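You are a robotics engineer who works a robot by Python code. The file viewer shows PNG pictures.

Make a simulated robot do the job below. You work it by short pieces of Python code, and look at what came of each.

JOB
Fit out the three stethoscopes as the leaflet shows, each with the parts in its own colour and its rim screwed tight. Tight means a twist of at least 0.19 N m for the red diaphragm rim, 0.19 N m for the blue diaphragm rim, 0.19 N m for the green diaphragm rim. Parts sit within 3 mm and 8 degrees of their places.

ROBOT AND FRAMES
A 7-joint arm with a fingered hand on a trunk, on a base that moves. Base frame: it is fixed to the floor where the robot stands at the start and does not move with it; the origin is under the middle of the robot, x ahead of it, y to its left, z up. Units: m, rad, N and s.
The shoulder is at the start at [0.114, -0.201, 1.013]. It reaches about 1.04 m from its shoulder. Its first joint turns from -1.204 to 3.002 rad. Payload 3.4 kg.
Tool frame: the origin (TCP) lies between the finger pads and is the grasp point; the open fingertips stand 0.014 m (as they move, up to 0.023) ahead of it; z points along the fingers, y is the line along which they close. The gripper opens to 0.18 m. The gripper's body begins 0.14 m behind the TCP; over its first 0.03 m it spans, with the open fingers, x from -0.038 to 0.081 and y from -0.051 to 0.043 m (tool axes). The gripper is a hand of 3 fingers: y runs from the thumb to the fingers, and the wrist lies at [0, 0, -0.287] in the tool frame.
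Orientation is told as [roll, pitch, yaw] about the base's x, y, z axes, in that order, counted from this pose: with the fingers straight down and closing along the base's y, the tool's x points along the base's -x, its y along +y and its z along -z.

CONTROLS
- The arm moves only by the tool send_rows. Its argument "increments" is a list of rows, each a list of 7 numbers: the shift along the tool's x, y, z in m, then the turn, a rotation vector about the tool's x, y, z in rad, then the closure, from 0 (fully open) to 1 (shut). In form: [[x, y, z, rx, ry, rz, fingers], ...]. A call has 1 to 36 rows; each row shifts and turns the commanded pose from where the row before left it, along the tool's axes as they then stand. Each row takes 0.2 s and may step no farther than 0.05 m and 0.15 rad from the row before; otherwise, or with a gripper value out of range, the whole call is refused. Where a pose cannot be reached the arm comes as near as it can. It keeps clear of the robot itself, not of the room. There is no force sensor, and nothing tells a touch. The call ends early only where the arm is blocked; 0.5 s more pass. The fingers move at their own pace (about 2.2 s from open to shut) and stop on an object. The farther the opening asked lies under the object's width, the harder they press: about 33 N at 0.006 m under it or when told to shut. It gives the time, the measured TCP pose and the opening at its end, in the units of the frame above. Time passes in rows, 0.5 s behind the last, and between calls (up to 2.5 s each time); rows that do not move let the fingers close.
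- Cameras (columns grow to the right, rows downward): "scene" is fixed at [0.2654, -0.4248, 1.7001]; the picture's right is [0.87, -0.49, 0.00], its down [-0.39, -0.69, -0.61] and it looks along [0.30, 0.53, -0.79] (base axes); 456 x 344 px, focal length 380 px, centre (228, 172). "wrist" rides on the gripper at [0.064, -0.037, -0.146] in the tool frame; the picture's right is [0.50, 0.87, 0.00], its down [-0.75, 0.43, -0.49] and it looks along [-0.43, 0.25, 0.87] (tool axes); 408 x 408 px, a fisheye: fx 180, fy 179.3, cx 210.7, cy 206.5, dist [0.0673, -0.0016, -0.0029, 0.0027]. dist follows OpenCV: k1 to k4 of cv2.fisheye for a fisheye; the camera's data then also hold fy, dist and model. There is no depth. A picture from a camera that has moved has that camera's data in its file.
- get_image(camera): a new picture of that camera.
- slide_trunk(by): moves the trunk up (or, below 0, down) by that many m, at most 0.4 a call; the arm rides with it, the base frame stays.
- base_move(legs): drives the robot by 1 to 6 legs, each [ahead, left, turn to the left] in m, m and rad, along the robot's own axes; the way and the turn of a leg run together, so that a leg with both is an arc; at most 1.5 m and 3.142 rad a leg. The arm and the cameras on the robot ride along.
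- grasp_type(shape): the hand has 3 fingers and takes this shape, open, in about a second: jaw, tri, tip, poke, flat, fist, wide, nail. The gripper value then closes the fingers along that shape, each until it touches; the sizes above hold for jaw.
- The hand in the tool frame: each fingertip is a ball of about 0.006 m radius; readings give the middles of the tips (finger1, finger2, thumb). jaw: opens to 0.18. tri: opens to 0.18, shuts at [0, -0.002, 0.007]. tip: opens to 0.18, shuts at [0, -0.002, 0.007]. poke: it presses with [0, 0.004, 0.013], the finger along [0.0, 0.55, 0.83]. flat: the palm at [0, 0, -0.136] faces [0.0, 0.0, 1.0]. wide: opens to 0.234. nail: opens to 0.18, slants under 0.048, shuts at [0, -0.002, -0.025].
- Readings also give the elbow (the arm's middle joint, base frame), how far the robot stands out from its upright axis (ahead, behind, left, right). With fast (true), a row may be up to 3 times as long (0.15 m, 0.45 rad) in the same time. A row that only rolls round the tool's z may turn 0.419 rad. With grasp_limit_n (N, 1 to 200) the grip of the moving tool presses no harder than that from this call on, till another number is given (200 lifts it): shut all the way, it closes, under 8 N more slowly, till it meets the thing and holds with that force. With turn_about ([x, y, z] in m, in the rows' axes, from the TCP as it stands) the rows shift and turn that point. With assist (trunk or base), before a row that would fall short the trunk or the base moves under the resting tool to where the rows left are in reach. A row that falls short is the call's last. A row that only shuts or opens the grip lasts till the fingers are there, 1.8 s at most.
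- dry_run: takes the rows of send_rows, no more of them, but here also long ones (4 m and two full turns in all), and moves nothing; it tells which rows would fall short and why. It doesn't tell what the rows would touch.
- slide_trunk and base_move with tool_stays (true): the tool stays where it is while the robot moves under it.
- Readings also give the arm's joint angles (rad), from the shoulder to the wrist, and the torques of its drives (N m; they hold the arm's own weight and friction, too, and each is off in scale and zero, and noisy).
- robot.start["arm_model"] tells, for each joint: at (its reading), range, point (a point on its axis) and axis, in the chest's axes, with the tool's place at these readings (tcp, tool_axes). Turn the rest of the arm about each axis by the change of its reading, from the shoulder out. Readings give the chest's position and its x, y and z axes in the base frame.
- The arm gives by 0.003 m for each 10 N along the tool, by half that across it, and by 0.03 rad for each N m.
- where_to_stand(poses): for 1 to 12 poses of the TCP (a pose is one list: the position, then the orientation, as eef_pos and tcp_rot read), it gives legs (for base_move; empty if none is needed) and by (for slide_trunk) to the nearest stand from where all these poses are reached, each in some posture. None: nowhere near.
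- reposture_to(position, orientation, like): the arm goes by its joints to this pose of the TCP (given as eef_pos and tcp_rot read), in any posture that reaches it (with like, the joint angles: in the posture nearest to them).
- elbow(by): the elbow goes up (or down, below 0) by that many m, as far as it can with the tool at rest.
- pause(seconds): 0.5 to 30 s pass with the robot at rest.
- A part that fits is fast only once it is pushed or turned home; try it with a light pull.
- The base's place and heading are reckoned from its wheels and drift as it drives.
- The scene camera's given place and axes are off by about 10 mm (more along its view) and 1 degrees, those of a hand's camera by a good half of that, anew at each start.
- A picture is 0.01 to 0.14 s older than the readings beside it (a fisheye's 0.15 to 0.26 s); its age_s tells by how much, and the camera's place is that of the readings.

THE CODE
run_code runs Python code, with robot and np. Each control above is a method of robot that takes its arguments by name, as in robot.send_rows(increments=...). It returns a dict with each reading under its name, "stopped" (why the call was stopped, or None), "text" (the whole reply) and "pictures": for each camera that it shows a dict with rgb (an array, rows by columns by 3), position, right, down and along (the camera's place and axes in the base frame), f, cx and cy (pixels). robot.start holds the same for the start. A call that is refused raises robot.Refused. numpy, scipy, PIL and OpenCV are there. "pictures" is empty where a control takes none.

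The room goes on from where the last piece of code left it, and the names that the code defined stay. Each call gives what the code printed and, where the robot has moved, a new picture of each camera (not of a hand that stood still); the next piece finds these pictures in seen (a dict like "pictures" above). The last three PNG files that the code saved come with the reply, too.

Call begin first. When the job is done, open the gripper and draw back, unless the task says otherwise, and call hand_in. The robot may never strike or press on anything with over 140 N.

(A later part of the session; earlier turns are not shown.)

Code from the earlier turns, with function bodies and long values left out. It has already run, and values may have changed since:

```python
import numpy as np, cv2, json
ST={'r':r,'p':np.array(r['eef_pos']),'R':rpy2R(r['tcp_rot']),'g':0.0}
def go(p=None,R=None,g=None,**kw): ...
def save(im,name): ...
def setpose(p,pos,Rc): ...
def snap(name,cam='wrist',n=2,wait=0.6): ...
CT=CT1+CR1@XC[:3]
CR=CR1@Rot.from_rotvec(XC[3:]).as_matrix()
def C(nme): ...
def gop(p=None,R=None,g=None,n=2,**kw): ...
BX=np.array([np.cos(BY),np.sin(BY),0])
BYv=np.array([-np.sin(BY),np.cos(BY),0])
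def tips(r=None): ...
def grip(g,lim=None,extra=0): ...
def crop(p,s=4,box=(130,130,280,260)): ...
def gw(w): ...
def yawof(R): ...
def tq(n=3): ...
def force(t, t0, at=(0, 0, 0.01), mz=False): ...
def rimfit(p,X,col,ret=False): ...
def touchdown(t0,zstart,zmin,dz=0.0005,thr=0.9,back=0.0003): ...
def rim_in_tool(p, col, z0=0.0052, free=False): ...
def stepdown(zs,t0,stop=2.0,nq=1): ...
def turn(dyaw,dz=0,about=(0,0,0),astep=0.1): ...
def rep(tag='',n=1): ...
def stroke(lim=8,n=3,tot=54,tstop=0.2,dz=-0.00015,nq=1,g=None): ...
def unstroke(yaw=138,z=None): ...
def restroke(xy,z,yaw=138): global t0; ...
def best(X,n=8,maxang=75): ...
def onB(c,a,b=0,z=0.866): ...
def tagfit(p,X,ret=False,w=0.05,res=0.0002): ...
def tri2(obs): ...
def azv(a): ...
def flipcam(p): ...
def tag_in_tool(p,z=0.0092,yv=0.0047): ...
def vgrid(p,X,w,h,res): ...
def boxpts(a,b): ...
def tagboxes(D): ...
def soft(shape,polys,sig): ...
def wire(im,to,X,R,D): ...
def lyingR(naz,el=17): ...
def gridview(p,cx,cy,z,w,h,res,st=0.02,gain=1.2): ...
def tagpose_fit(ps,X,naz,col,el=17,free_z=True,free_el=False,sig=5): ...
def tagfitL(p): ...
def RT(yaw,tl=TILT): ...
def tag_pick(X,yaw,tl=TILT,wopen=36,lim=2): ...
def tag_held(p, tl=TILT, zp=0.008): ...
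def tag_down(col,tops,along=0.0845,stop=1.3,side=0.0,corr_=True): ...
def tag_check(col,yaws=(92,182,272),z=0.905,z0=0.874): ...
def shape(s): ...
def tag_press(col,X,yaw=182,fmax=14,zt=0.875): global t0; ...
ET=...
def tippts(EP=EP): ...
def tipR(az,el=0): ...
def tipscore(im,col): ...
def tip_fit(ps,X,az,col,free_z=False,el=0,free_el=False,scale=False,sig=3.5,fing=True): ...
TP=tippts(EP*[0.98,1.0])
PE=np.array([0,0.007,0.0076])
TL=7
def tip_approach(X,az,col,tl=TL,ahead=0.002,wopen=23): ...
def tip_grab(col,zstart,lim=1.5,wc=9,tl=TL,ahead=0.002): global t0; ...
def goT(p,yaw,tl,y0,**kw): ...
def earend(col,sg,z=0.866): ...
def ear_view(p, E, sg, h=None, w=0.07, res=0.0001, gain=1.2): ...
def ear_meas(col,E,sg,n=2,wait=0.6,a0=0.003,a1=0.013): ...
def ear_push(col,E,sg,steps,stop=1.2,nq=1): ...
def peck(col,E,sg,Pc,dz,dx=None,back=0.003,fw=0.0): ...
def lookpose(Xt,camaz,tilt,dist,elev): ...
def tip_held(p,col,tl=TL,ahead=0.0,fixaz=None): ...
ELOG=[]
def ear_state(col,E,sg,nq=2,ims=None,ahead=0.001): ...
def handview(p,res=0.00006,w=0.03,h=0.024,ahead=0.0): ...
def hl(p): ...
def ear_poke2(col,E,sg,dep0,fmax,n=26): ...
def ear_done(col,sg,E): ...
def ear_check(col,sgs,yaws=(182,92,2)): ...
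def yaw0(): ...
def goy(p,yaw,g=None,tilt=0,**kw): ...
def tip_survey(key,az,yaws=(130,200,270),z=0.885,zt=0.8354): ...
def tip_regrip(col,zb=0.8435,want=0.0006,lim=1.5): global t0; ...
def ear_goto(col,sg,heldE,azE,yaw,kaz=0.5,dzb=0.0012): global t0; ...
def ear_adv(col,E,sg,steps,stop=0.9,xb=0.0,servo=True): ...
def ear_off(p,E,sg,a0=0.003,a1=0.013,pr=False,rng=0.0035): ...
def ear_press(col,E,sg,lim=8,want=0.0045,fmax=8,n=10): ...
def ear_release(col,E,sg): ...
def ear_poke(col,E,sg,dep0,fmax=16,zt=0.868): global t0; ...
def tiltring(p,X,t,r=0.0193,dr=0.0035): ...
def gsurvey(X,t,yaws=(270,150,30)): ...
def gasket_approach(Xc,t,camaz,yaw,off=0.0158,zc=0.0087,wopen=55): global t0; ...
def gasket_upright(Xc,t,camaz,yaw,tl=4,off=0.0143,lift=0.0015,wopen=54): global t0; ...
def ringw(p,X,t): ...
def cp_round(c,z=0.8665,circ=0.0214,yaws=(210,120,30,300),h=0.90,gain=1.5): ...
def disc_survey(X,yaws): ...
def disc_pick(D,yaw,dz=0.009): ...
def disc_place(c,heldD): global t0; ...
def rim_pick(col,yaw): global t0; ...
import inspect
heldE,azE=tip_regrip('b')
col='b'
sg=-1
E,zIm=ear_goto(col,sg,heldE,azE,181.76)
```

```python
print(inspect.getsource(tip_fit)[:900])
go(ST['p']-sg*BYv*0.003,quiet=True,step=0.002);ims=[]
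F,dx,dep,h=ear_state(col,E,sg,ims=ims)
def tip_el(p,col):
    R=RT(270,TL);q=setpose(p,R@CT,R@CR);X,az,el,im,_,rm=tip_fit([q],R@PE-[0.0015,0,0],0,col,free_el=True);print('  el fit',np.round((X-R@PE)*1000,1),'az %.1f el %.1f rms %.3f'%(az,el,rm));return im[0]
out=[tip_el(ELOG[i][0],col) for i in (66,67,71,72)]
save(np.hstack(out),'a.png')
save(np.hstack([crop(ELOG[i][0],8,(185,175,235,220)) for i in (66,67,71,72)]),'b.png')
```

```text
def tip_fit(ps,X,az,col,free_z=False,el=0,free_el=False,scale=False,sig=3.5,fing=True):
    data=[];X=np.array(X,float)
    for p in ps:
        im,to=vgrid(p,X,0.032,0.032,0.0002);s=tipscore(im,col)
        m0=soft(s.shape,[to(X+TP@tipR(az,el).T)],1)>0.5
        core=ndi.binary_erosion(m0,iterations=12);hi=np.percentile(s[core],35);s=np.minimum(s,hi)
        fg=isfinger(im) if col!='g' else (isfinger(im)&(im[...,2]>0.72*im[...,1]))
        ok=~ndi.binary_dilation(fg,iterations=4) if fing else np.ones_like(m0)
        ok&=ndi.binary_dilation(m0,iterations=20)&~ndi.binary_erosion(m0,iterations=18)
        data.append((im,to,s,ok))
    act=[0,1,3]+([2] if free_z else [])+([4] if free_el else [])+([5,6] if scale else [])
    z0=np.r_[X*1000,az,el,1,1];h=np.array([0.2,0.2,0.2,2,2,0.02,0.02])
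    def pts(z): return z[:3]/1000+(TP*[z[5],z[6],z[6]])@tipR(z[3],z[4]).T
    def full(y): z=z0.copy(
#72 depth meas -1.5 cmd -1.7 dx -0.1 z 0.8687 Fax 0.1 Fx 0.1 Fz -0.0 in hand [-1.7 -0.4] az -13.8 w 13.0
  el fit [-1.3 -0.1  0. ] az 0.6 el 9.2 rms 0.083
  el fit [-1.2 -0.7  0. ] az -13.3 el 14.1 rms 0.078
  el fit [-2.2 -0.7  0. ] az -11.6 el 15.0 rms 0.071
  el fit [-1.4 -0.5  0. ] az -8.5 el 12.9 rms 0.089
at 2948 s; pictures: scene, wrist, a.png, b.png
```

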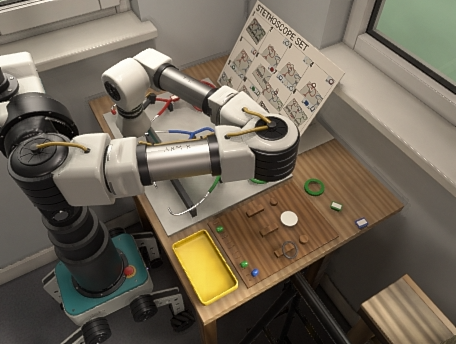

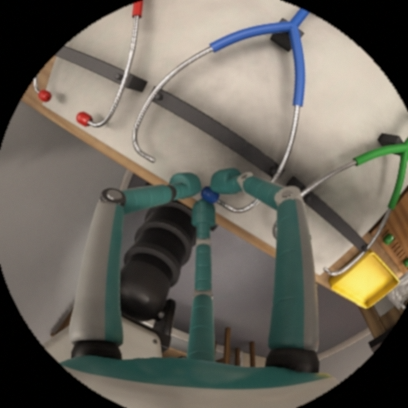

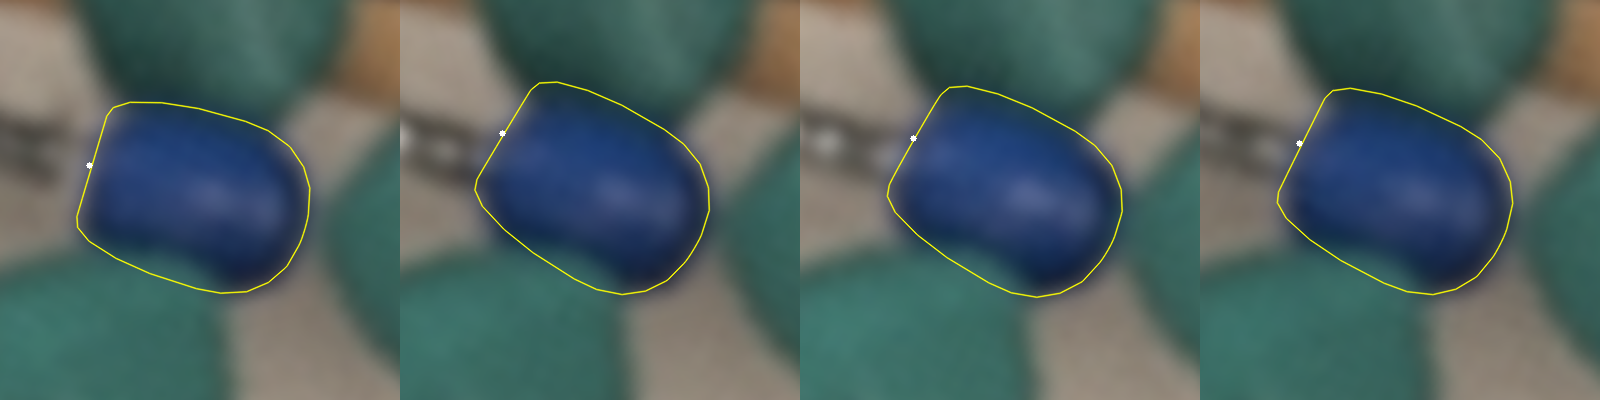

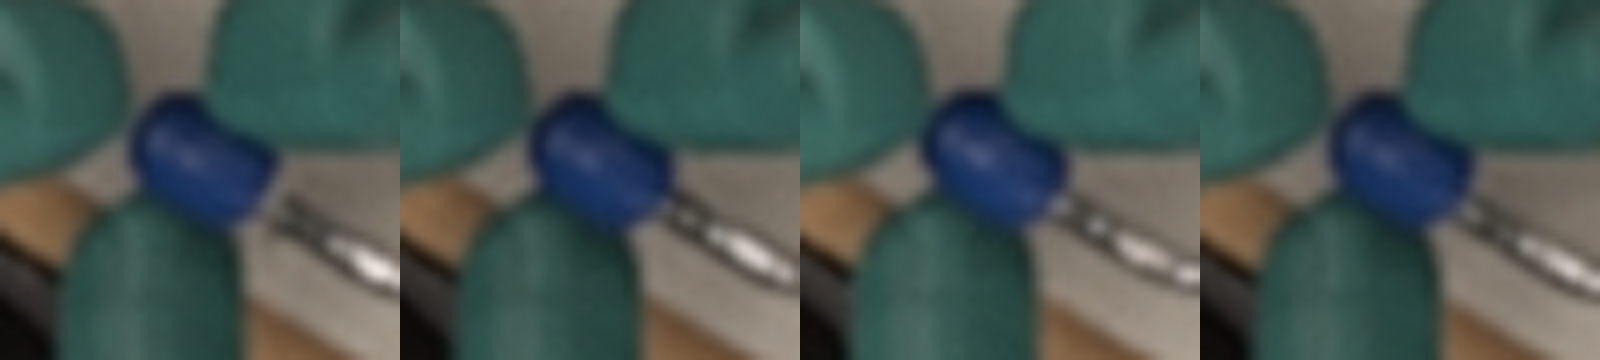

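```python
go(ST['p']-sg*BYv*0.0025,quiet=True,step=0.002);ims=[]
F,dx,dep,h=ear_state(col,E,sg,ims=ims)
out=[tip_el(ELOG[i][0],col) for i in (66,67,71,73)]
save(np.hstack(out),'a.png')
save(np.hstack([crop(ELOG[i][0],8,(185,175,235,220)) for i in (66,67,71,73)]),'b.png')
```

```text
#73 depth meas -4.1 cmd -4.3 dx -0.4 z 0.8694 Fax 0.1 Fx 0.1 Fz 0.2 in hand [-1.8 -0.4] az -10.1 w 13.0
  el fit [-1.3 -0.1  0. ] az 0.6 el 9.2 rms 0.083
  el fit [-1.2 -0.7  0. ] az -13.3 el 14.1 rms 0.078
  el fit [-2.2 -0.7  0. ] az -11.6 el 15.0 rms 0.071
  el fit [-1.5 -0.3  0. ] az -2.7 el 10.5 rms 0.095
at 2949 s; pictures: scene, wrist, a.png, b.png
```

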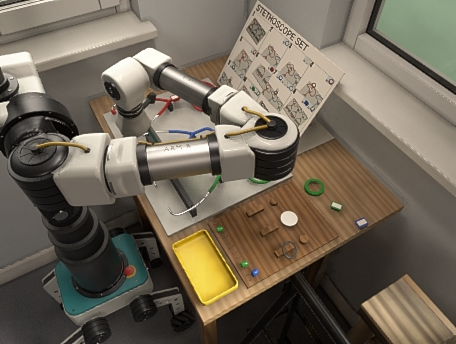

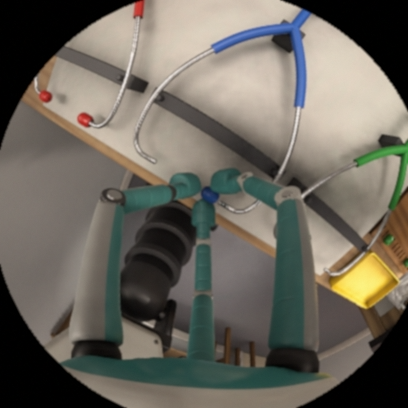

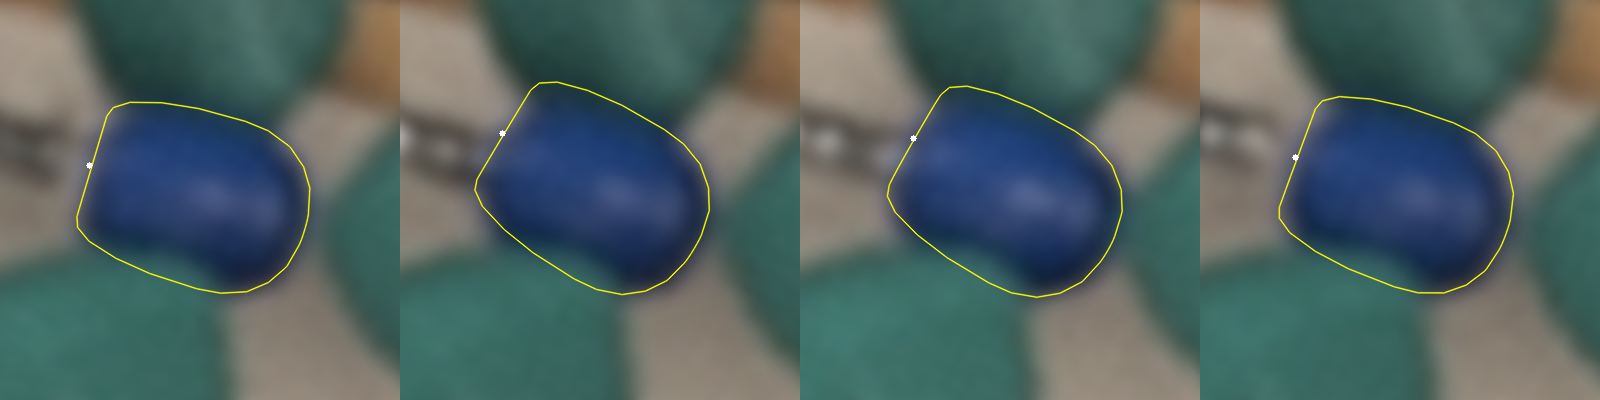

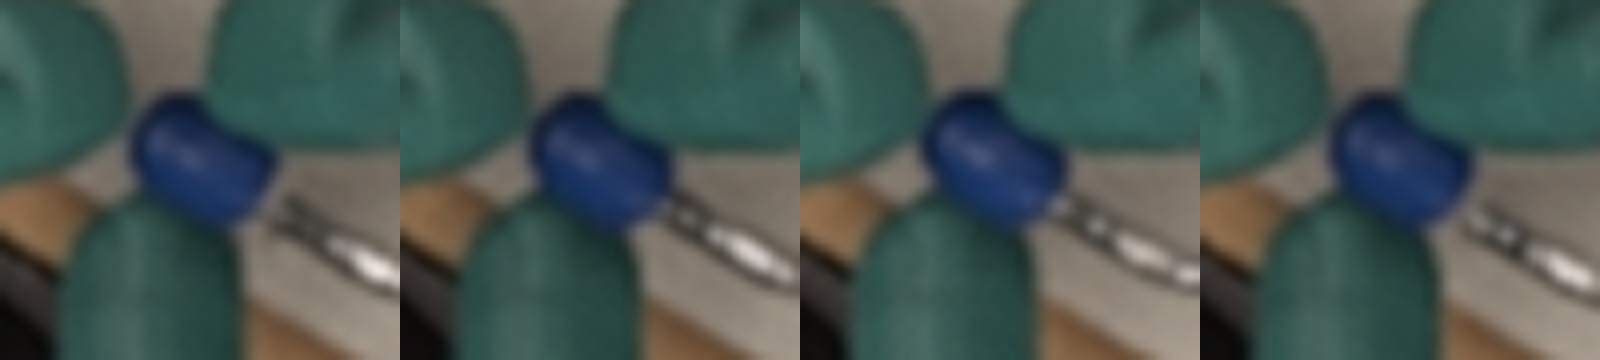

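```python
pa=ELOG[66][0];pb=C(snap('a',n=4))
R=RT(270,TL);out=[];ss=[]
for p_ in (pa,pb):
    q=setpose(p_,R@CT,R@CR);im,to=vgrid(q,R@PE-[0.0015,0,0],0.026,0.026,0.00005);s=tipscore(im,'b');ss.append(s/np.percentile(s,85));out.append(np.clip(im*1.5,0,255))
d=np.clip(128+300*(ss[1]-ss[0]),0,255);out.append(np.dstack([d]*3))
save(np.hstack(out),'a.png')
tip_held(pb,'b');tip_el(pb,'b');print(tips())
# what the level fit reads for a pitched tip
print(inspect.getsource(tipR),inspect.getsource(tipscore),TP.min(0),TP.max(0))
```

```text
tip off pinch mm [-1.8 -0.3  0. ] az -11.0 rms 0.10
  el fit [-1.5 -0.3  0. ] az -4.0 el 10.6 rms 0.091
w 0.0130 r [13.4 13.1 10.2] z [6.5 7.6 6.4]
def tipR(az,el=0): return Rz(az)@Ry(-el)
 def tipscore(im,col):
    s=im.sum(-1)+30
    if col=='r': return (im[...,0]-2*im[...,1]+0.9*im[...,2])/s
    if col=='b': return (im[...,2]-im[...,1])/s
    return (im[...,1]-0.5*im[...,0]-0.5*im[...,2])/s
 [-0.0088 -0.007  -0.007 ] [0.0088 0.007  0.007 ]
at 2950 s; pictures: scene, wrist, a.png
```

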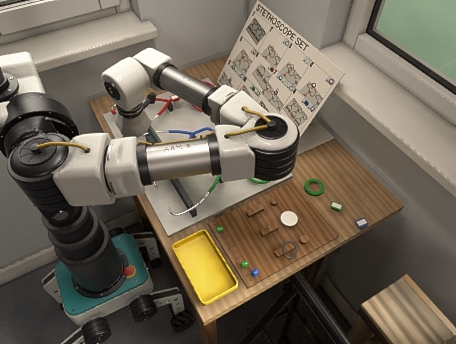

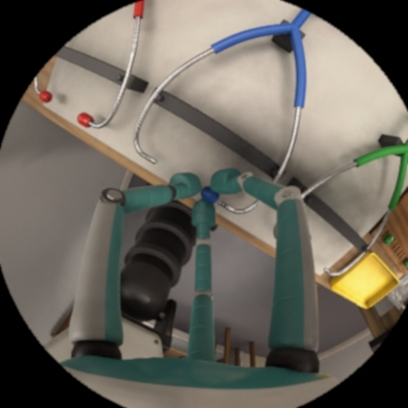

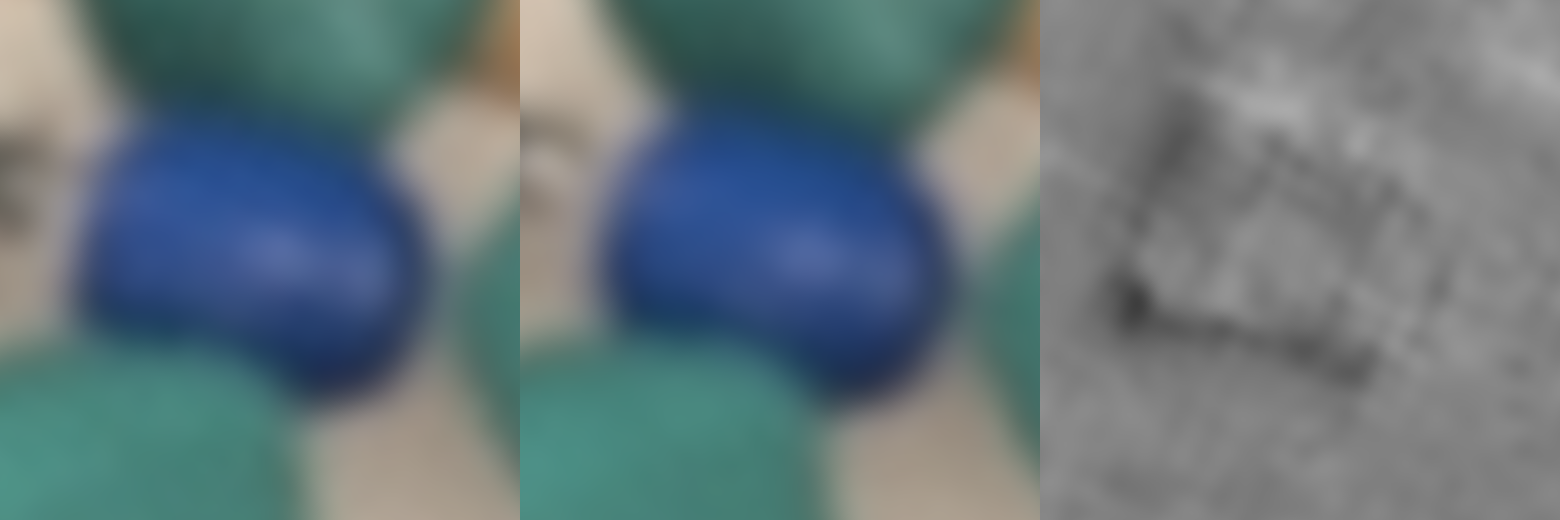

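```python
def tip_el2(p,col,els=(-20,-10,0,10,20,30,40)):
    R=RT(270,TL);q=setpose(p,R@CT,R@CR);o=[]
    for el in els:
        X,az,_,im,_,rm=tip_fit([q],R@PE-[0.0015,0,0],0,col,el=el);o.append('%d:az%.0f,%.3f'%(el,az,rm))
    print('  ',' '.join(o))
for p_ in (pa,ELOG[67][0],ELOG[71][0],pb): tip_el2(p_,'b')
print('red log');
for i in range(0,66):
    p_,F_=ELOG[i];print(i,np.round(p_['P'],4),np.round(F_,1),'%.1f'%(1000*p_['st']['gripper_width']),end=' | ' if i%2==0 else '\n')
```

```text
-20:az-18,0.100 -10:az-11,0.107 0:az-1,0.099 10:az-1,0.084 20:az-6,0.095 30:az4,0.101 40:az19,0.091
   -20:az-20,0.095 -10:az-16,0.103 0:az-15,0.098 10:az-13,0.086 20:az-13,0.087 30:az-2,0.098 40:az15,0.090
   -20:az-22,0.077 -10:az-18,0.082 0:az-15,0.080 10:az-11,0.075 20:az-10,0.073 30:az-3,0.078 40:az8,0.072
   -20:az-21,0.106 -10:az-15,0.113 0:az-9,0.109 10:az-3,0.093 20:az-11,0.099 30:az0,0.108 40:az15,0.099
red log
0 [0.3792 0.4797 0.8754] [-0.   0.1  0.2] 13.8 | 1 [0.3787 0.4786 0.8752] [-0.1  0.1 -0.2] 13.8
2 [0.3788 0.4781 0.8756] [-0.1  0.1 -0.1] 13.8 | 3 [0.3798 0.4778 0.876 ] [-0.   0.3 -0.1] 13.8
4 [0.3798 0.4778 0.876 ] [0.2 0.3 0. ] 13.8 | 5 [0.3798 0.4775 0.8764] [-0.   0.7 -0. ] 13.8
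6 [0.3812 0.4769 0.8758] [-0.6  0.5 -0.3] 13.8 | 7 [0.3812 0.4769 0.8758] [-0.5  0.5 -0.2] 13.8
8 [0.3812 0.4769 0.8758] [-0.5  0.3  0.1] 13.8 | 9 [0.3805 0.4761 0.8763] [-0.2  1.4  0.2] 13.1
10 [0.3805 0.4761 0.8763] [-0.2  1.3 -0.4] 13.1 | 11 [0.38   0.4756 0.8773] [ 0.2  0.8 -0.2] 13.6
12 [0.3796 0.4757 0.8765] [-0.1  1.   0. ] 13.6 | 13 [0.3802 0.4741 0.8768] [-0.3  1.7 -0.2] 13.2
14 [0.3802 0.4741 0.8768] [-0.2  1.6 -0.2] 11.9 | 15 [0.3802 0.4741 0.8768] [-0.2  1.5  0.4] 11.5
16 [0.3799 0.4744 0.8768] [0.3 2.5 0.6] 11.6 | 17 [0.3799 0.4742 0.8768] [0.5 2.  0.2] 12.2
18 [0.3796 0.4727 0.8775] [ 0.7  2.8 -0.3] 12.6 | 19 [0.3798 0.4731 0.8777] [ 0.8  3.2 -0. ] 12.0
20 [0.3802 0.4728 0.8768] [ 0.4  3.4 -0.3] 10.8 | 21 [0.3801 0.4725 0.8772] [0.6 2.9 0.2] 10.7
22 [0.3802 0.4729 0.8782] [0.  4.2 0.6] 10.4 | 23 [0.3788 0.4718 0.8776] [-0.3  4.8  1. ] 9.8
24 [0.3796 0.4714 0.8774] [-0.3  4.7  0.9] 9.8 | 25 [0.38   0.4709 0.8774] [0.3 5.7 1.5] 10.2
26 [0.3804 0.4713 0.8782] [0.3 6.  3.3] 11.1 | 27 [0.3804 0.4712 0.8782] [0.5 5.9 3.3] 11.3
28 [0.3806 0.4704 0.878 ] [-0.8  8.2  1.6] 10.5 | 29 [0.3803 0.47   0.878 ] [0.2 9.4 1.3] 10.4
30 [0.3803 0.4699 0.878 ] [-0.   9.2  1.4] 10.6 | 31 [0.3809 0.4689 0.878 ] [-1.  10.4  1.2] 10.5
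32 [0.3798 0.4687 0.8794] [-0.9 11.1  0.1] 10.5 | 33 [0.3796 0.4684 0.8793] [-0.9 11.8  0.7] 10.5
34 [0.3797 0.4687 0.8795] [-0.8  8.8  1.7] 10.5 | 35 [0.3799 0.4682 0.8793] [-1.   6.6  1.8] 10.4
36 [0.3802 0.4672 0.8802] [-0.3  5.4  2.4] 10.9 | 37 [0.3806 0.4676 0.8799] [-0.9  3.9  3.4] 11.2
38 [0.3813 0.4679 0.8795] [-1.2  3.2  2.2] 11.3 | 39 [0.3801 0.4693 0.8798] [-0.7  1.8  2.1] 12.0
40 [0.3799 0.4698 0.8796] [-0.3  0.9  2.4] 11.5 | 41 [0.3791 0.5206 0.8759] [-0.  -0.  -0.3] 14.4
42 [0.3792 0.5206 0.8759] [-0.1 -0.1 -0.4] 14.4 | 43 [0.38   0.5207 0.8753] [ 0.1 -0.  -0.1] 14.4
44 [0.3798 0.5226 0.8761] [ 0.1 -0.8 -0.3] 14.4 | 45 [0.3797 0.5226 0.8761] [ 0.2 -0.7 -0.3] 14.4
46 [0.3796 0.5242 0.8758] [ 0.3 -1.4 -0.4] 14.5 | 47 [0.3797 0.5241 0.8761] [ 0.1 -1.  -0.2] 14.5
48 [0.3799 0.5241 0.8763] [ 0.  -0.9 -0.4] 13.4 | 49 [0.3787 0.5241 0.8768] [ 0.8 -1.4 -0.3] 13.8
50 [0.3786 0.5253 0.8769] [ 0.7 -2.6 -0.1] 12.1 | 51 [0.3786 0.5252 0.8772] [ 0.6 -3.   0.4] 11.9
52 [0.3796 0.5268 0.8779] [ 0.6 -3.2 -0. ] 12.0 | 53 [0.3795 0.5269 0.8776] [ 1.  -3.7  1. ] 12.1
54 [0.3793 0.5262 0.877 ] [ 0.6 -4.4  1.2] 12.6 | 55 [0.3794 0.5264 0.8768] [ 0.5 -4.9  1.2] 12.7
56 [0.3787 0.5277 0.8783] [ 0.6 -6.4  0.8] 12.7 | 57 [0.379  0.5281 0.8781] [ 0.1 -7.1  1.4] 12.3
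58 [0.379  0.5296 0.878 ] [ 0.2 -8.2  1.2] 12.4 | 59 [0.3789 0.5296 0.8781] [-0.2 -8.4  1.1] 13.4
60 [0.3791 0.5299 0.8783] [-0.7 -9.   0.2] 13.6 | 61 [0.3793 0.5327 0.8783] [-0.3 -7.1  1. ] 13.7
62 [0.3795 0.5313 0.878 ] [ 0.2 -4.2  1.2] 13.3 | 63 [0.379  0.5301 0.8788] [-0.7 -0.5  0.1] 11.4
64 [0.3796 0.5303 0.8783] [-0.5  0.5  0.5] 13.0 | 65 [0.3812 0.5272 0.8785] [-1.   1.2  0.4] 12.7
at 2950 s; pictures: none, as the robot has not moved
```

```python
print(ST['p']);go(ST['p']+[0,0,0.0012],quiet=True)
for i in range(2):
    p,dx,gap,E2=ear_meas(col,E,sg,n=2);print(p['P'])
    if abs(dx)<0.0003: break
    go(ST['p']+BX*dx*0.6,quiet=True)
t0=tq(3)
F,dep=ear_adv(col,E,sg,[0.0015,0.001]+[0.0008]*8)
save(np.hstack([crop(e_[0],8,(185,175,235,220)) for e_ in ELOG[-4:]]),'b.png')
```

```text
[0.3856 0.3126 0.8769]
  tip off pinch mm [-1.8 -0.3  0. ] az -11.9 rms 0.10
  tip z 0.8696 dx -0.2 gap 3.9
[0.3867 0.3122 0.878 ]
#74 depth meas -1.8 cmd -2.7 dx 0.7 z 0.8706 Fax -0.0 Fx 0.1 Fz 0.1 in hand [-1.7 -0.3] az -13.9 w 13.0
#75 depth meas -0.4 cmd -1.6 dx -0.2 z 0.8705 Fax 0.0 Fx -0.1 Fz -0.1 in hand [-1.6 -0.4] az -15.5 w 13.0
#76 depth meas 0.1 cmd -0.8 dx -0.3 z 0.8707 Fax -0.0 Fx 0.0 Fz 0.2 in hand [-1.6 -0.3] az -8.8 w 13.0
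#77 depth meas 0.1 cmd -0.1 dx -0.8 z 0.8693 Fax 0.5 Fx 0.2 Fz -0.1 in hand [-1.7 -0.5] az -17.4 w 13.0
#78 depth meas -0.1 cmd -0.1 dx 0.3 z 0.8707 Fax 1.0 Fx -0.8 Fz -0.0 in hand [-2.5 -0.8] az -19.2 w 13.0
at 2957 s; pictures: scene, wrist, a.png, b.png
```

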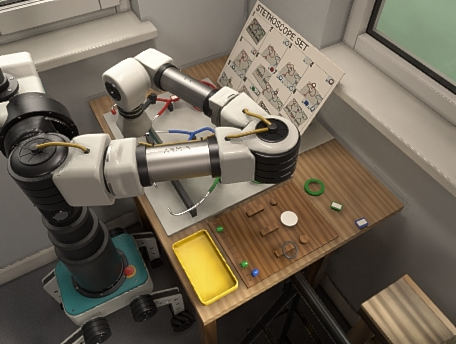

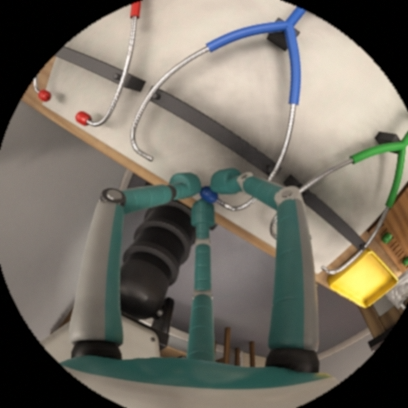

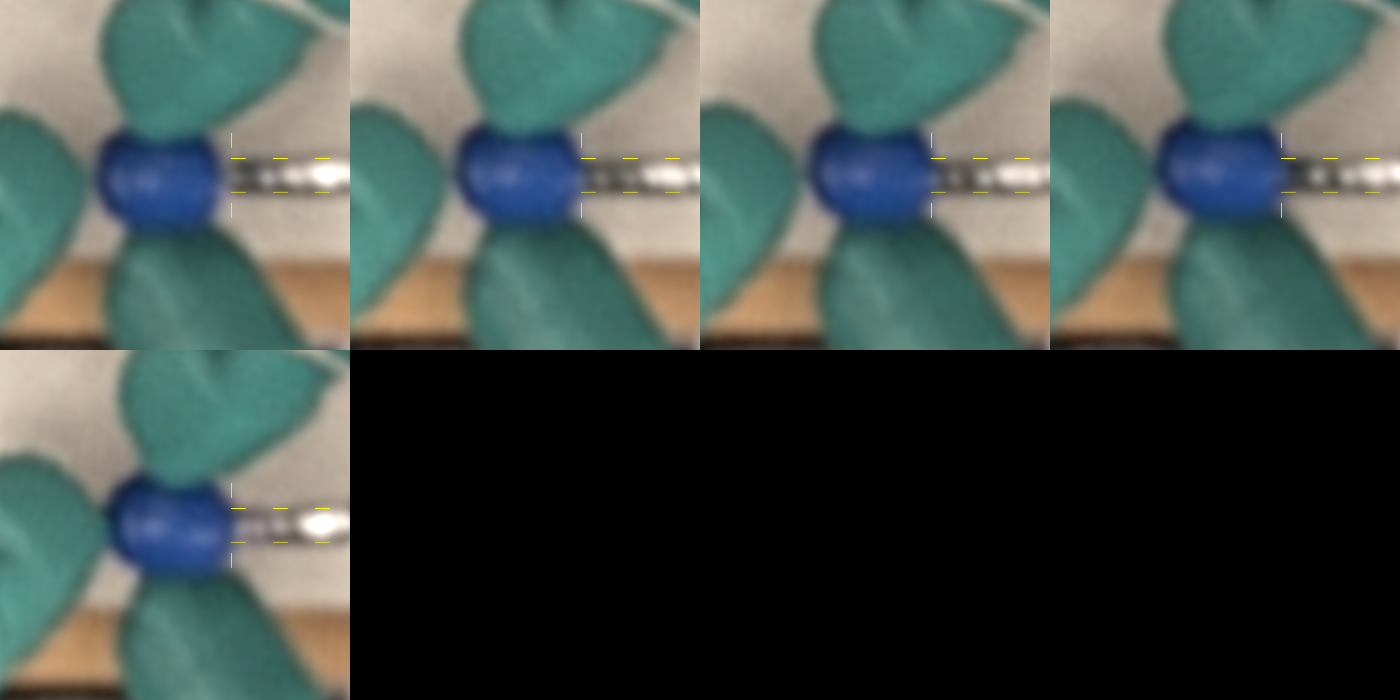

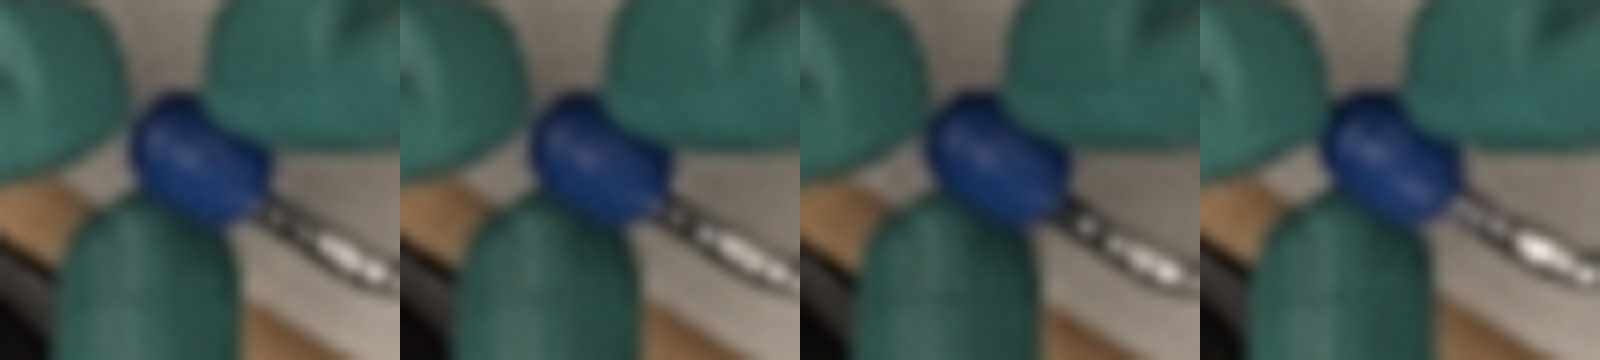

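```python
go(ST['p']-sg*BYv*0.005,quiet=True,step=0.002);F,dx,dep,h=ear_state(col,E,sg)
P0=ST['p'].copy();print(P0,dep)
def zscan(zs,sgn,thr=0.7):
    out=[]
    for z in zs:
        go([*ST['p'][:2],z],quiet=True,step=0.003);F=force(tq(1),t0,at=PE);p=C(snap('a',wait=0));R=RT(270,TL);q=setpose(p,R@CT,R@CR);X,az,_,_,_,rm=tip_fit([q],R@PE-[0.002,0,0],0,col)
        print('   cmd %.4f meas %.4f F'%(z,p['P'][2]),np.round(F,1),'az %.1f'%az,np.round((X-R@PE)[:2]*1000,1));out.append((z,p['P'][2],F,p))
        if sgn*F[2]>thr: break
    return out
go([*P0[:2],P0[2]-0.0145],quiet=True,step=0.004)
go(ST['p']+sg*BYv*(0.0065-dep),quiet=True,step=0.003);t0=tq(3)
lo=zscan(np.arange(P0[2]-0.014,P0[2]-0.006,0.0005),-1)
save(np.hstack([crop(o[3],8,(185,175,235,220)) for o in lo[-4:]]),'b.png')
```

```text
#79 depth meas -3.9 cmd -4.2 dx -1.0 z 0.8704 Fax -0.0 Fx 0.1 Fz 0.1 in hand [-1.6 -0.1] az 4.7 w 13.0
[0.386  0.3127 0.8781] -0.0039298858952929155
   cmd 0.8641 meas 0.8629 F [-0.1  0.1 -0.1] az 14.6 [-1.7  0.5]
   cmd 0.8646 meas 0.8642 F [ 0.1 -0.1  0.2] az 24.0 [-1.8  0.9]
   cmd 0.8651 meas 0.8642 F [-0. -0. -0.] az 24.5 [-1.8  0.9]
   cmd 0.8656 meas 0.8651 F [-0.  -0.1  0.4] az 28.3 [-1.9  0.8]
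   cmd 0.8661 meas 0.8653 F [-0.1  0.1 -0. ] az 28.3 [-2.   0.9]
   cmd 0.8666 meas 0.8669 F [-0.2  0.   0.1] az 29.7 [-2.   1.1]
   cmd 0.8671 meas 0.8679 F [-0.1 -0.1  0. ] az 29.7 [-2.  1.]
   cmd 0.8676 meas 0.8680 F [-0.1  0.2 -0.2] az 30.9 [-2.2  1.5]
   cmd 0.8681 meas 0.8680 F [-0.2  0.2 -0.6] az 31.3 [-2.3  1.6]
   cmd 0.8686 meas 0.8692 F [ 0.5  0.3 -0.6] az 33.9 [-2.7  2. ]
   cmd 0.8691 meas 0.8697 F [-0.1  0.1 -0.7] az 31.6 [-2.5  1.8]
   cmd 0.8696 meas 0.8697 F [-0.   0.2 -0.4] az 32.2 [-2.5  1.8]
   cmd 0.8701 meas 0.8697 F [-0.   0.1 -0.4] az 30.7 [-2.4  1.8]
   cmd 0.8706 meas 0.8705 F [ 0.4  0.2 -0.3] az 24.1 [-2.7  2. ]
   cmd 0.8711 meas 0.8703 F [-0.1  0.1 -0.8] az 31.0 [-2.7  1.9]
at 2977 s; pictures: scene, wrist, b.png
```

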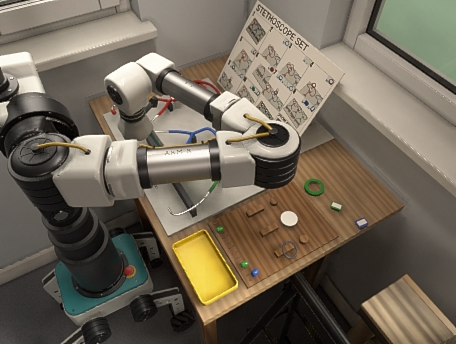

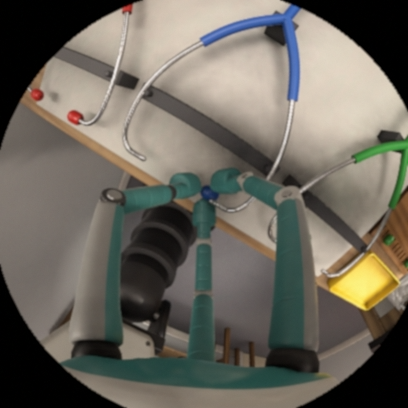

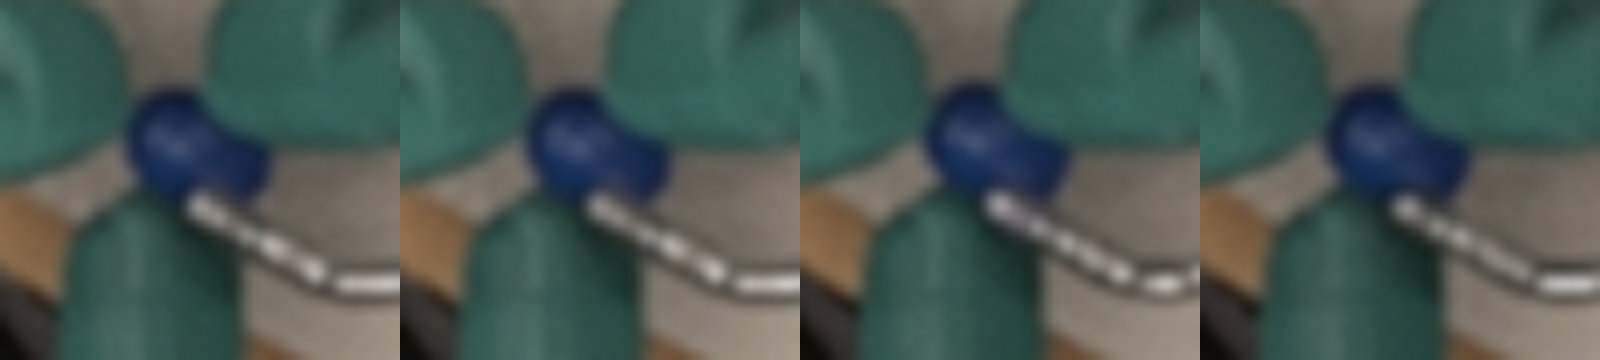

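```python
print(tips())
go(ST['p']-[0,0,0.004],quiet=True,step=0.002);print(tips())
go(ST['p']-sg*BYv*0.012,quiet=True,step=0.003)
p=C(snap('a',n=3));tip_held(p,col);tip_el2(p,col);print(tips())
save(np.hstack([crop(p_,8,(185,175,235,220)) for p_ in (pa,pb,ELOG[79][0],p)]),'b.png')
```

```text
w 0.0132 r [13.4 12.1 10.2] z [6.5 6.8 6.4]
w 0.0132 r [13.4 12.1 10.2] z [6.5 6.8 6.4]
  tip off pinch mm [-2.2  1.1  0. ] az 10.8 rms 0.08
   -20:az-1,0.096 -10:az6,0.097 0:az12,0.093 10:az-10,0.083 20:az-10,0.086 30:az1,0.094 40:az29,0.068
w 0.0132 r [13.4 12.1 10.2] z [6.5 6.8 6.4]
at 2980 s; pictures: scene, wrist, b.png
```

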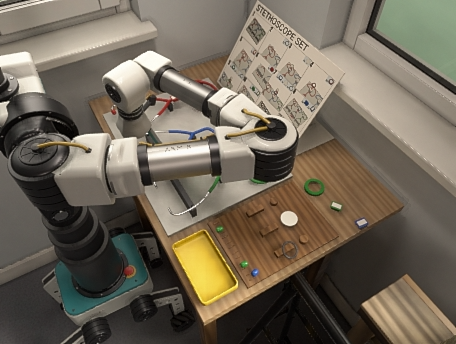

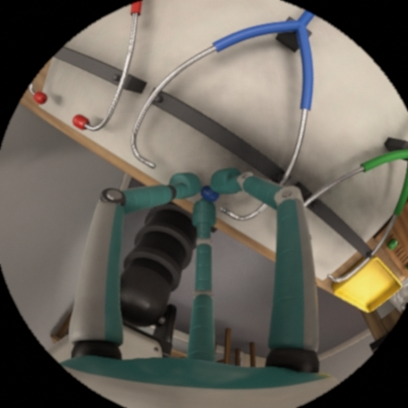

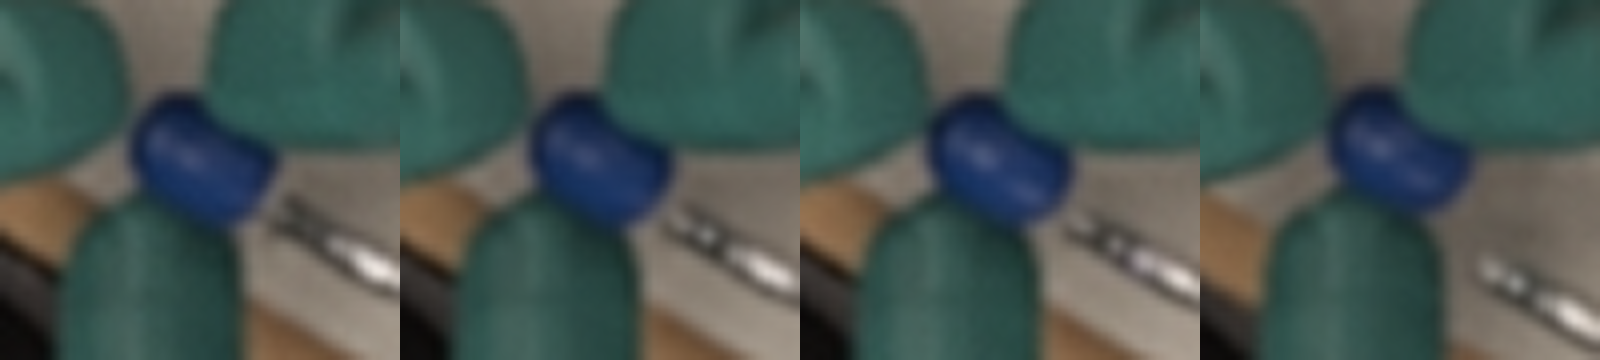

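```python
go([*ST['p'][:2],0.895],quiet=True,step=0.006);print(tips())
go(ST['p']+[0.06,0,0.005],quiet=True,step=0.01);print(tips())
goT([0.522,-0.022,0.90],270,TL,yaw0(),step=0.014,astep=0.07,quiet=True);print(tips())
gop([0.522,-0.022,0.852],RT(270,TL),step=0.008)
p=C(snap('a'));tip_held(p,col);t0=tq(2)
zc=touchdown(t0,0.849,0.841,dz=0.0004,thr=0.6,back=0.0);print(tips())
p=C(snap('a'));tip_held(p,col);print(p['P'])
save(crop(p,5,(150,140,260,245)),'a.png')
```

```text
w 0.0132 r [13.4 12.1 10.2] z [6.5 6.8 6.4]
w 0.0132 r [13.4 12.1 10.2] z [6.5 6.8 6.4]
w 0.0132 r [13.4 12.1 10.2] z [6.5 6.8 6.4]
gop [ 0.522 -0.022  0.852] [array([ 2.4,  0.8, -2.6]), array([-0.4, -0.5, -0.1])] [-0.24 -0.12  0.1 ] q [ 1.63  1.36 -1.59  2.06 -1.54  1.61 -2.45]
  tip off pinch mm [-2.4  0.5  0. ] az -8.0 rms 0.09
  touch at cmd z 0.8453 F [-0.   0.1  0.7]
w 0.0133 r [13.4 12.1 10.2] z [6.5 6.8 6.4]
  tip off pinch mm [-2.4  0.4  0. ] az -7.6 rms 0.11
[ 0.5218 -0.0216  0.8455]
at 3007 s; pictures: scene, wrist, a.png
```

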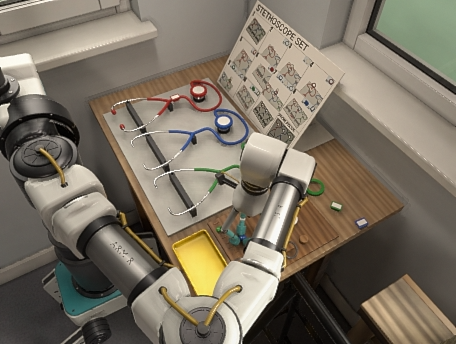

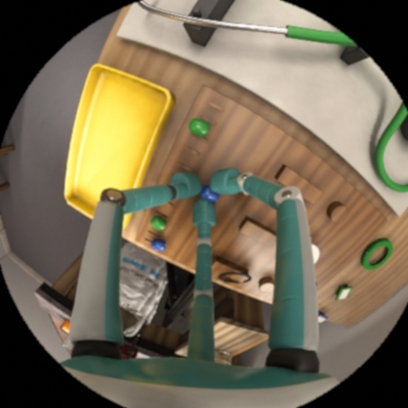

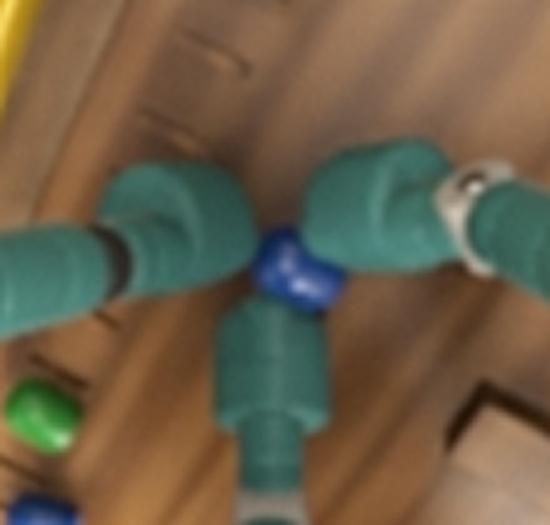

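```python
grip(gw(26),2);robot.pause(seconds=1);p=C(snap('a'));tip_held(p,col)
heldE,azE=tip_regrip('b');print(heldE,azE)
```

```text
tip off pinch mm [-2.6  0.   0. ] az -6.3 rms 0.13
  tip off pinch mm [-2.4  0.4  0. ] az -6.8 rms 0.11
  tip off pinch mm [-0.7  0.1  0. ] az -1.0 rms 0.12
  tip off pinch mm [0.1 1.  0. ] az -1.0 rms 0.11
  touch at cmd z 0.8432 F [-0.3 -0.1  2.4]
  tip off pinch mm [ 1.  -0.1  0. ] az 3.5 rms 0.13
[ 0.5179 -0.0221  0.8435]
w 0.0083 r [13.9 14.1 11. ] z [7.9 7.5 6.6] [ 0.1 -0.2  1.2]
  tip off pinch mm [-1.4 -0.2  0. ] az -6.4 rms 0.11
w 0.0088 r [11.7 12.9 11. ] z [6.7 8.3 6.6]
  tip off pinch mm [-1.3 -0.6  0. ] az -5.7 rms 0.12
[-0.0006  0.0057  0.0078] -5.727717665964851
at 3027 s; pictures: scene, wrist, a.png
```

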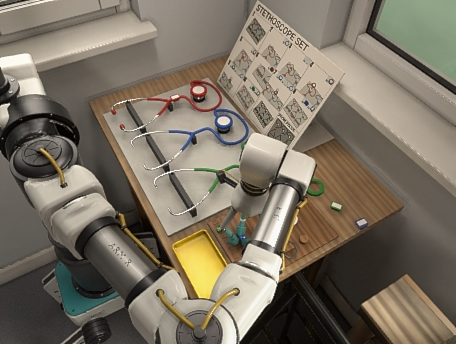

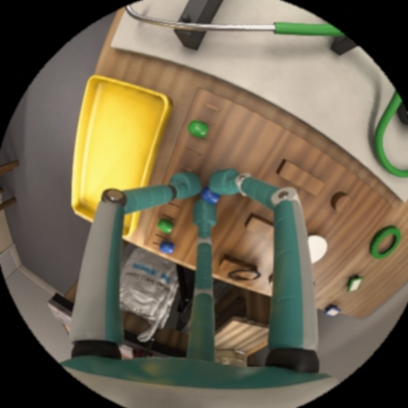

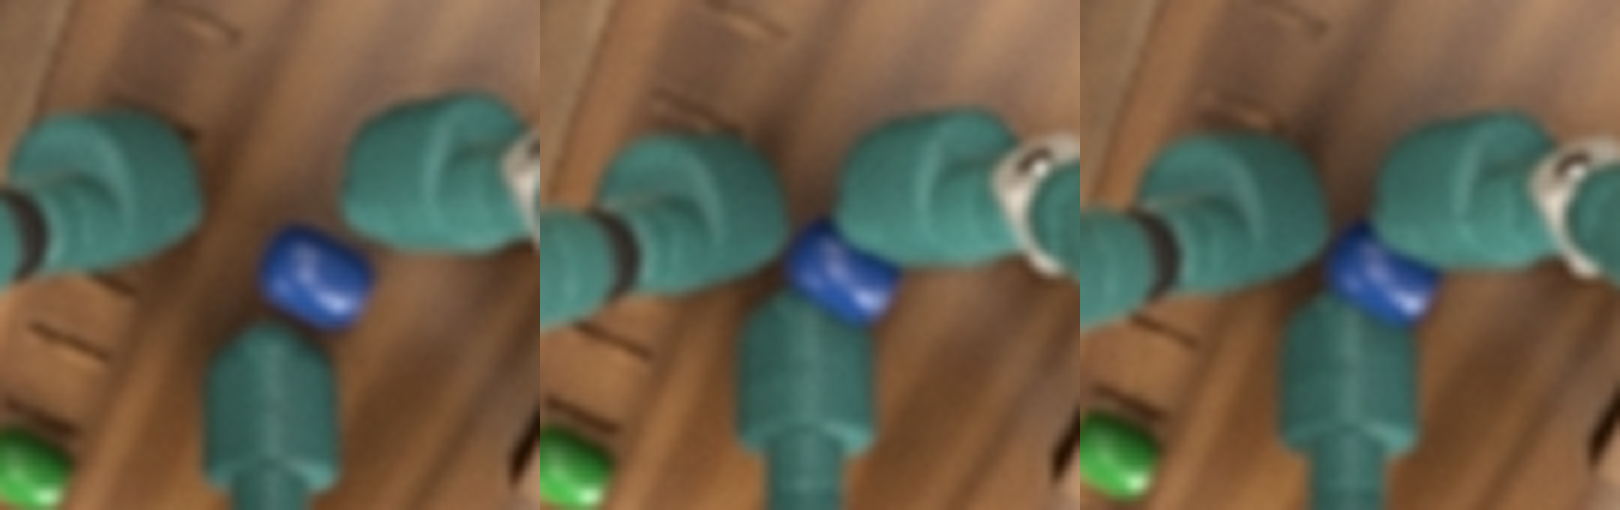

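```python
go(ST['p']-[0,0,0.0045],quiet=True,step=0.002);print(np.round(force(tq(1),t0,at=PE),1))
grip(gw(25),2);robot.pause(seconds=1);p=C(snap('a'));tip_held(p,col);print(p['P'],tips())
heldE,azE=tip_regrip('b');print(heldE,azE)
```

```text
[-0.   0.1 -0.2]
  tip off pinch mm [2.  0.4 0. ] az 2.3 rms 0.12
[ 0.5175 -0.0217  0.8451] w 0.0245 r [18.4 18.6 18.6] z [7.5 7.  6.4]
  tip off pinch mm [1.7 1.2 0. ] az 0.9 rms 0.11
  tip off pinch mm [ 0.9 -0.2  0. ] az 2.3 rms 0.12
  tip off pinch mm [-0.1  0.9  0. ] az -0.7 rms 0.12
  touch at cmd z 0.8437 F [0.1 0.3 3.6]
  tip off pinch mm [-0.1  1.   0. ] az -1.3 rms 0.12
[ 0.5209 -0.0229  0.8442]
w 0.0160 r [12.8 14.6 11.6] z [7.1 7.2 5.7] [-0.1  0.   0.4]
  tip off pinch mm [-1.5 -1.4  0. ] az -4.2 rms 0.12
w 0.0160 r [12.8 14.6 11.6] z [7.1 7.2 5.7]
  tip off pinch mm [-1.6 -1.4  0. ] az -5.0 rms 0.12
[-0.0014  0.0054  0.0078] -5.048595775336584
at 3050 s; pictures: scene, wrist, a.png
```

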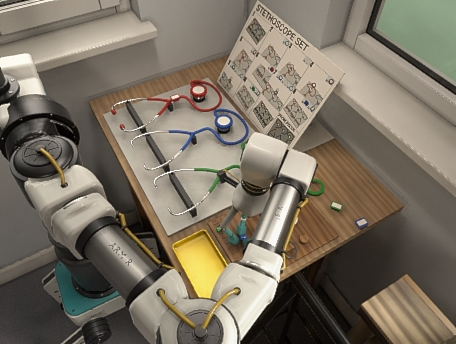

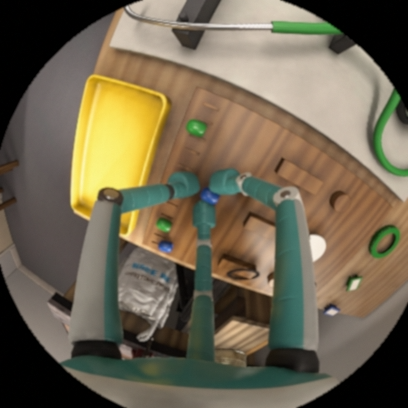

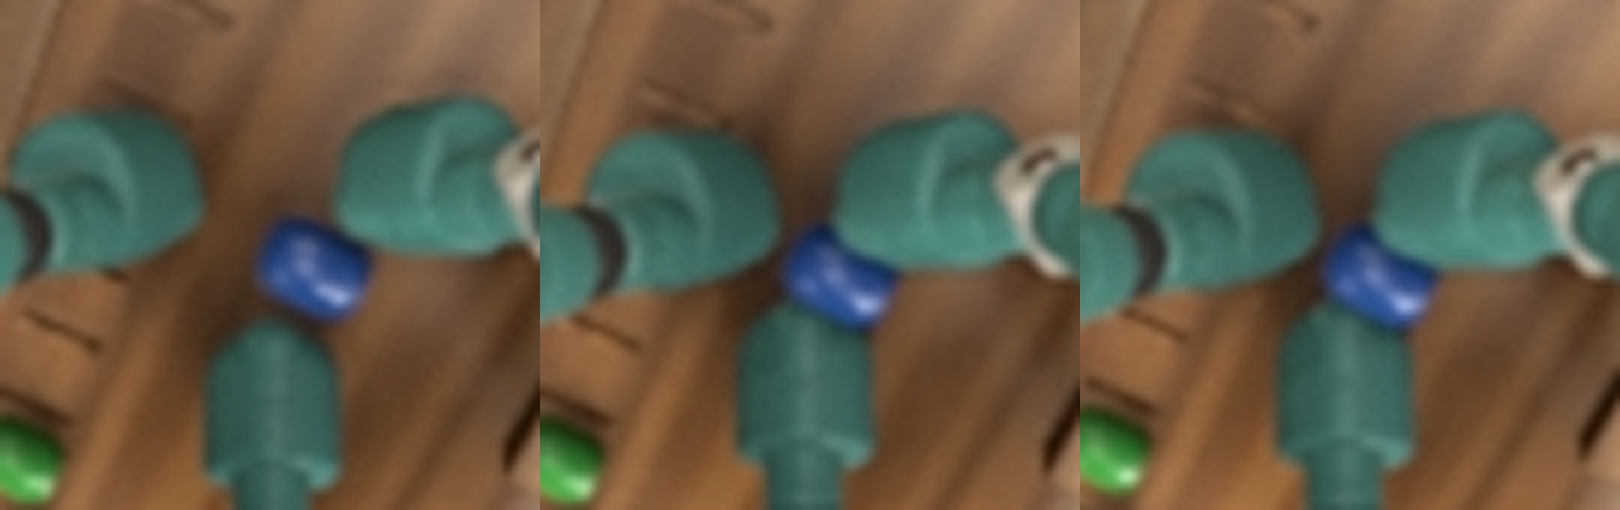

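```python
go(ST['p']-[0,0,0.0048],quiet=True,step=0.002);grip(gw(28),2);robot.pause(seconds=1)
p=C(snap('a'));X,az,_,_,_,_=tip_fit([p],p['P']+p['R']@PE*[1,1,0]+[0,0,0.8354-p['P'][2]],yawof(ST['R'])-270+360*(yawof(ST['R'])<90),col);print(X,az)
go([*ST['p'][:2],0.89],quiet=True,step=0.008);shape('jaw');grip(gw(60),3)
ET['b2']=X;p=C(snap('a'));X,az,_,_,_,_=tip_fit([p],X,az,col);print(X,az)
off,im,p=tip_approach(X,az,'b',ahead=0,wopen=24)
save(crop(p,5,(150,140,260,245)),'b.png')
heldE,azE=tip_regrip('b');print(heldE,azE)
```

```text
[ 0.5262 -0.0252  0.8354] -0.2179032197547934
[ 0.5275 -0.0253  0.8354] 0.7159938006075389
gop [ 0.5214 -0.0254  0.8598] [array([-2.2, -0.2, -0.4]), array([ 1. ,  0.2, -0.3])] [-0.03  0.2  -0.15] q [ 1.59  1.36 -1.55  2.05 -1.54  1.63 -2.47]
 h 0.016 [ -1.9  -0.3 -16.1] az -3.6
 h 0.008 [ 0.1 -0.8 -8.6] az -3.7
 h 0.004 [ 0.1  0.3 -5.1] az -6.3
  tip off pinch mm [-0.6  1.1  0. ] az -6.6 rms 0.10
  tip off pinch mm [0. 1. 0.] az -1.0 rms 0.11
  touch at cmd z 0.8442 F [ 0.4 -0.9  2.8]
  tip off pinch mm [1.1 0.  0. ] az 3.2 rms 0.12
[ 0.5189 -0.0255  0.8446]
w 0.0146 r [14.6 13.  11.5] z [7.7 7.1 5.7] [ 0.1 -0.   0.3]
  tip off pinch mm [-0.5  0.3  0. ] az -5.6 rms 0.10
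w 0.0146 r [14.6 13.  11.5] z [7.7 7.1 5.7]
  tip off pinch mm [-0.6  0.3  0. ] az -5.2 rms 0.11
[0.0003 0.0064 0.0077] -5.2469610482327305
at 3092 s; pictures: scene, wrist, b.png, a.png
```

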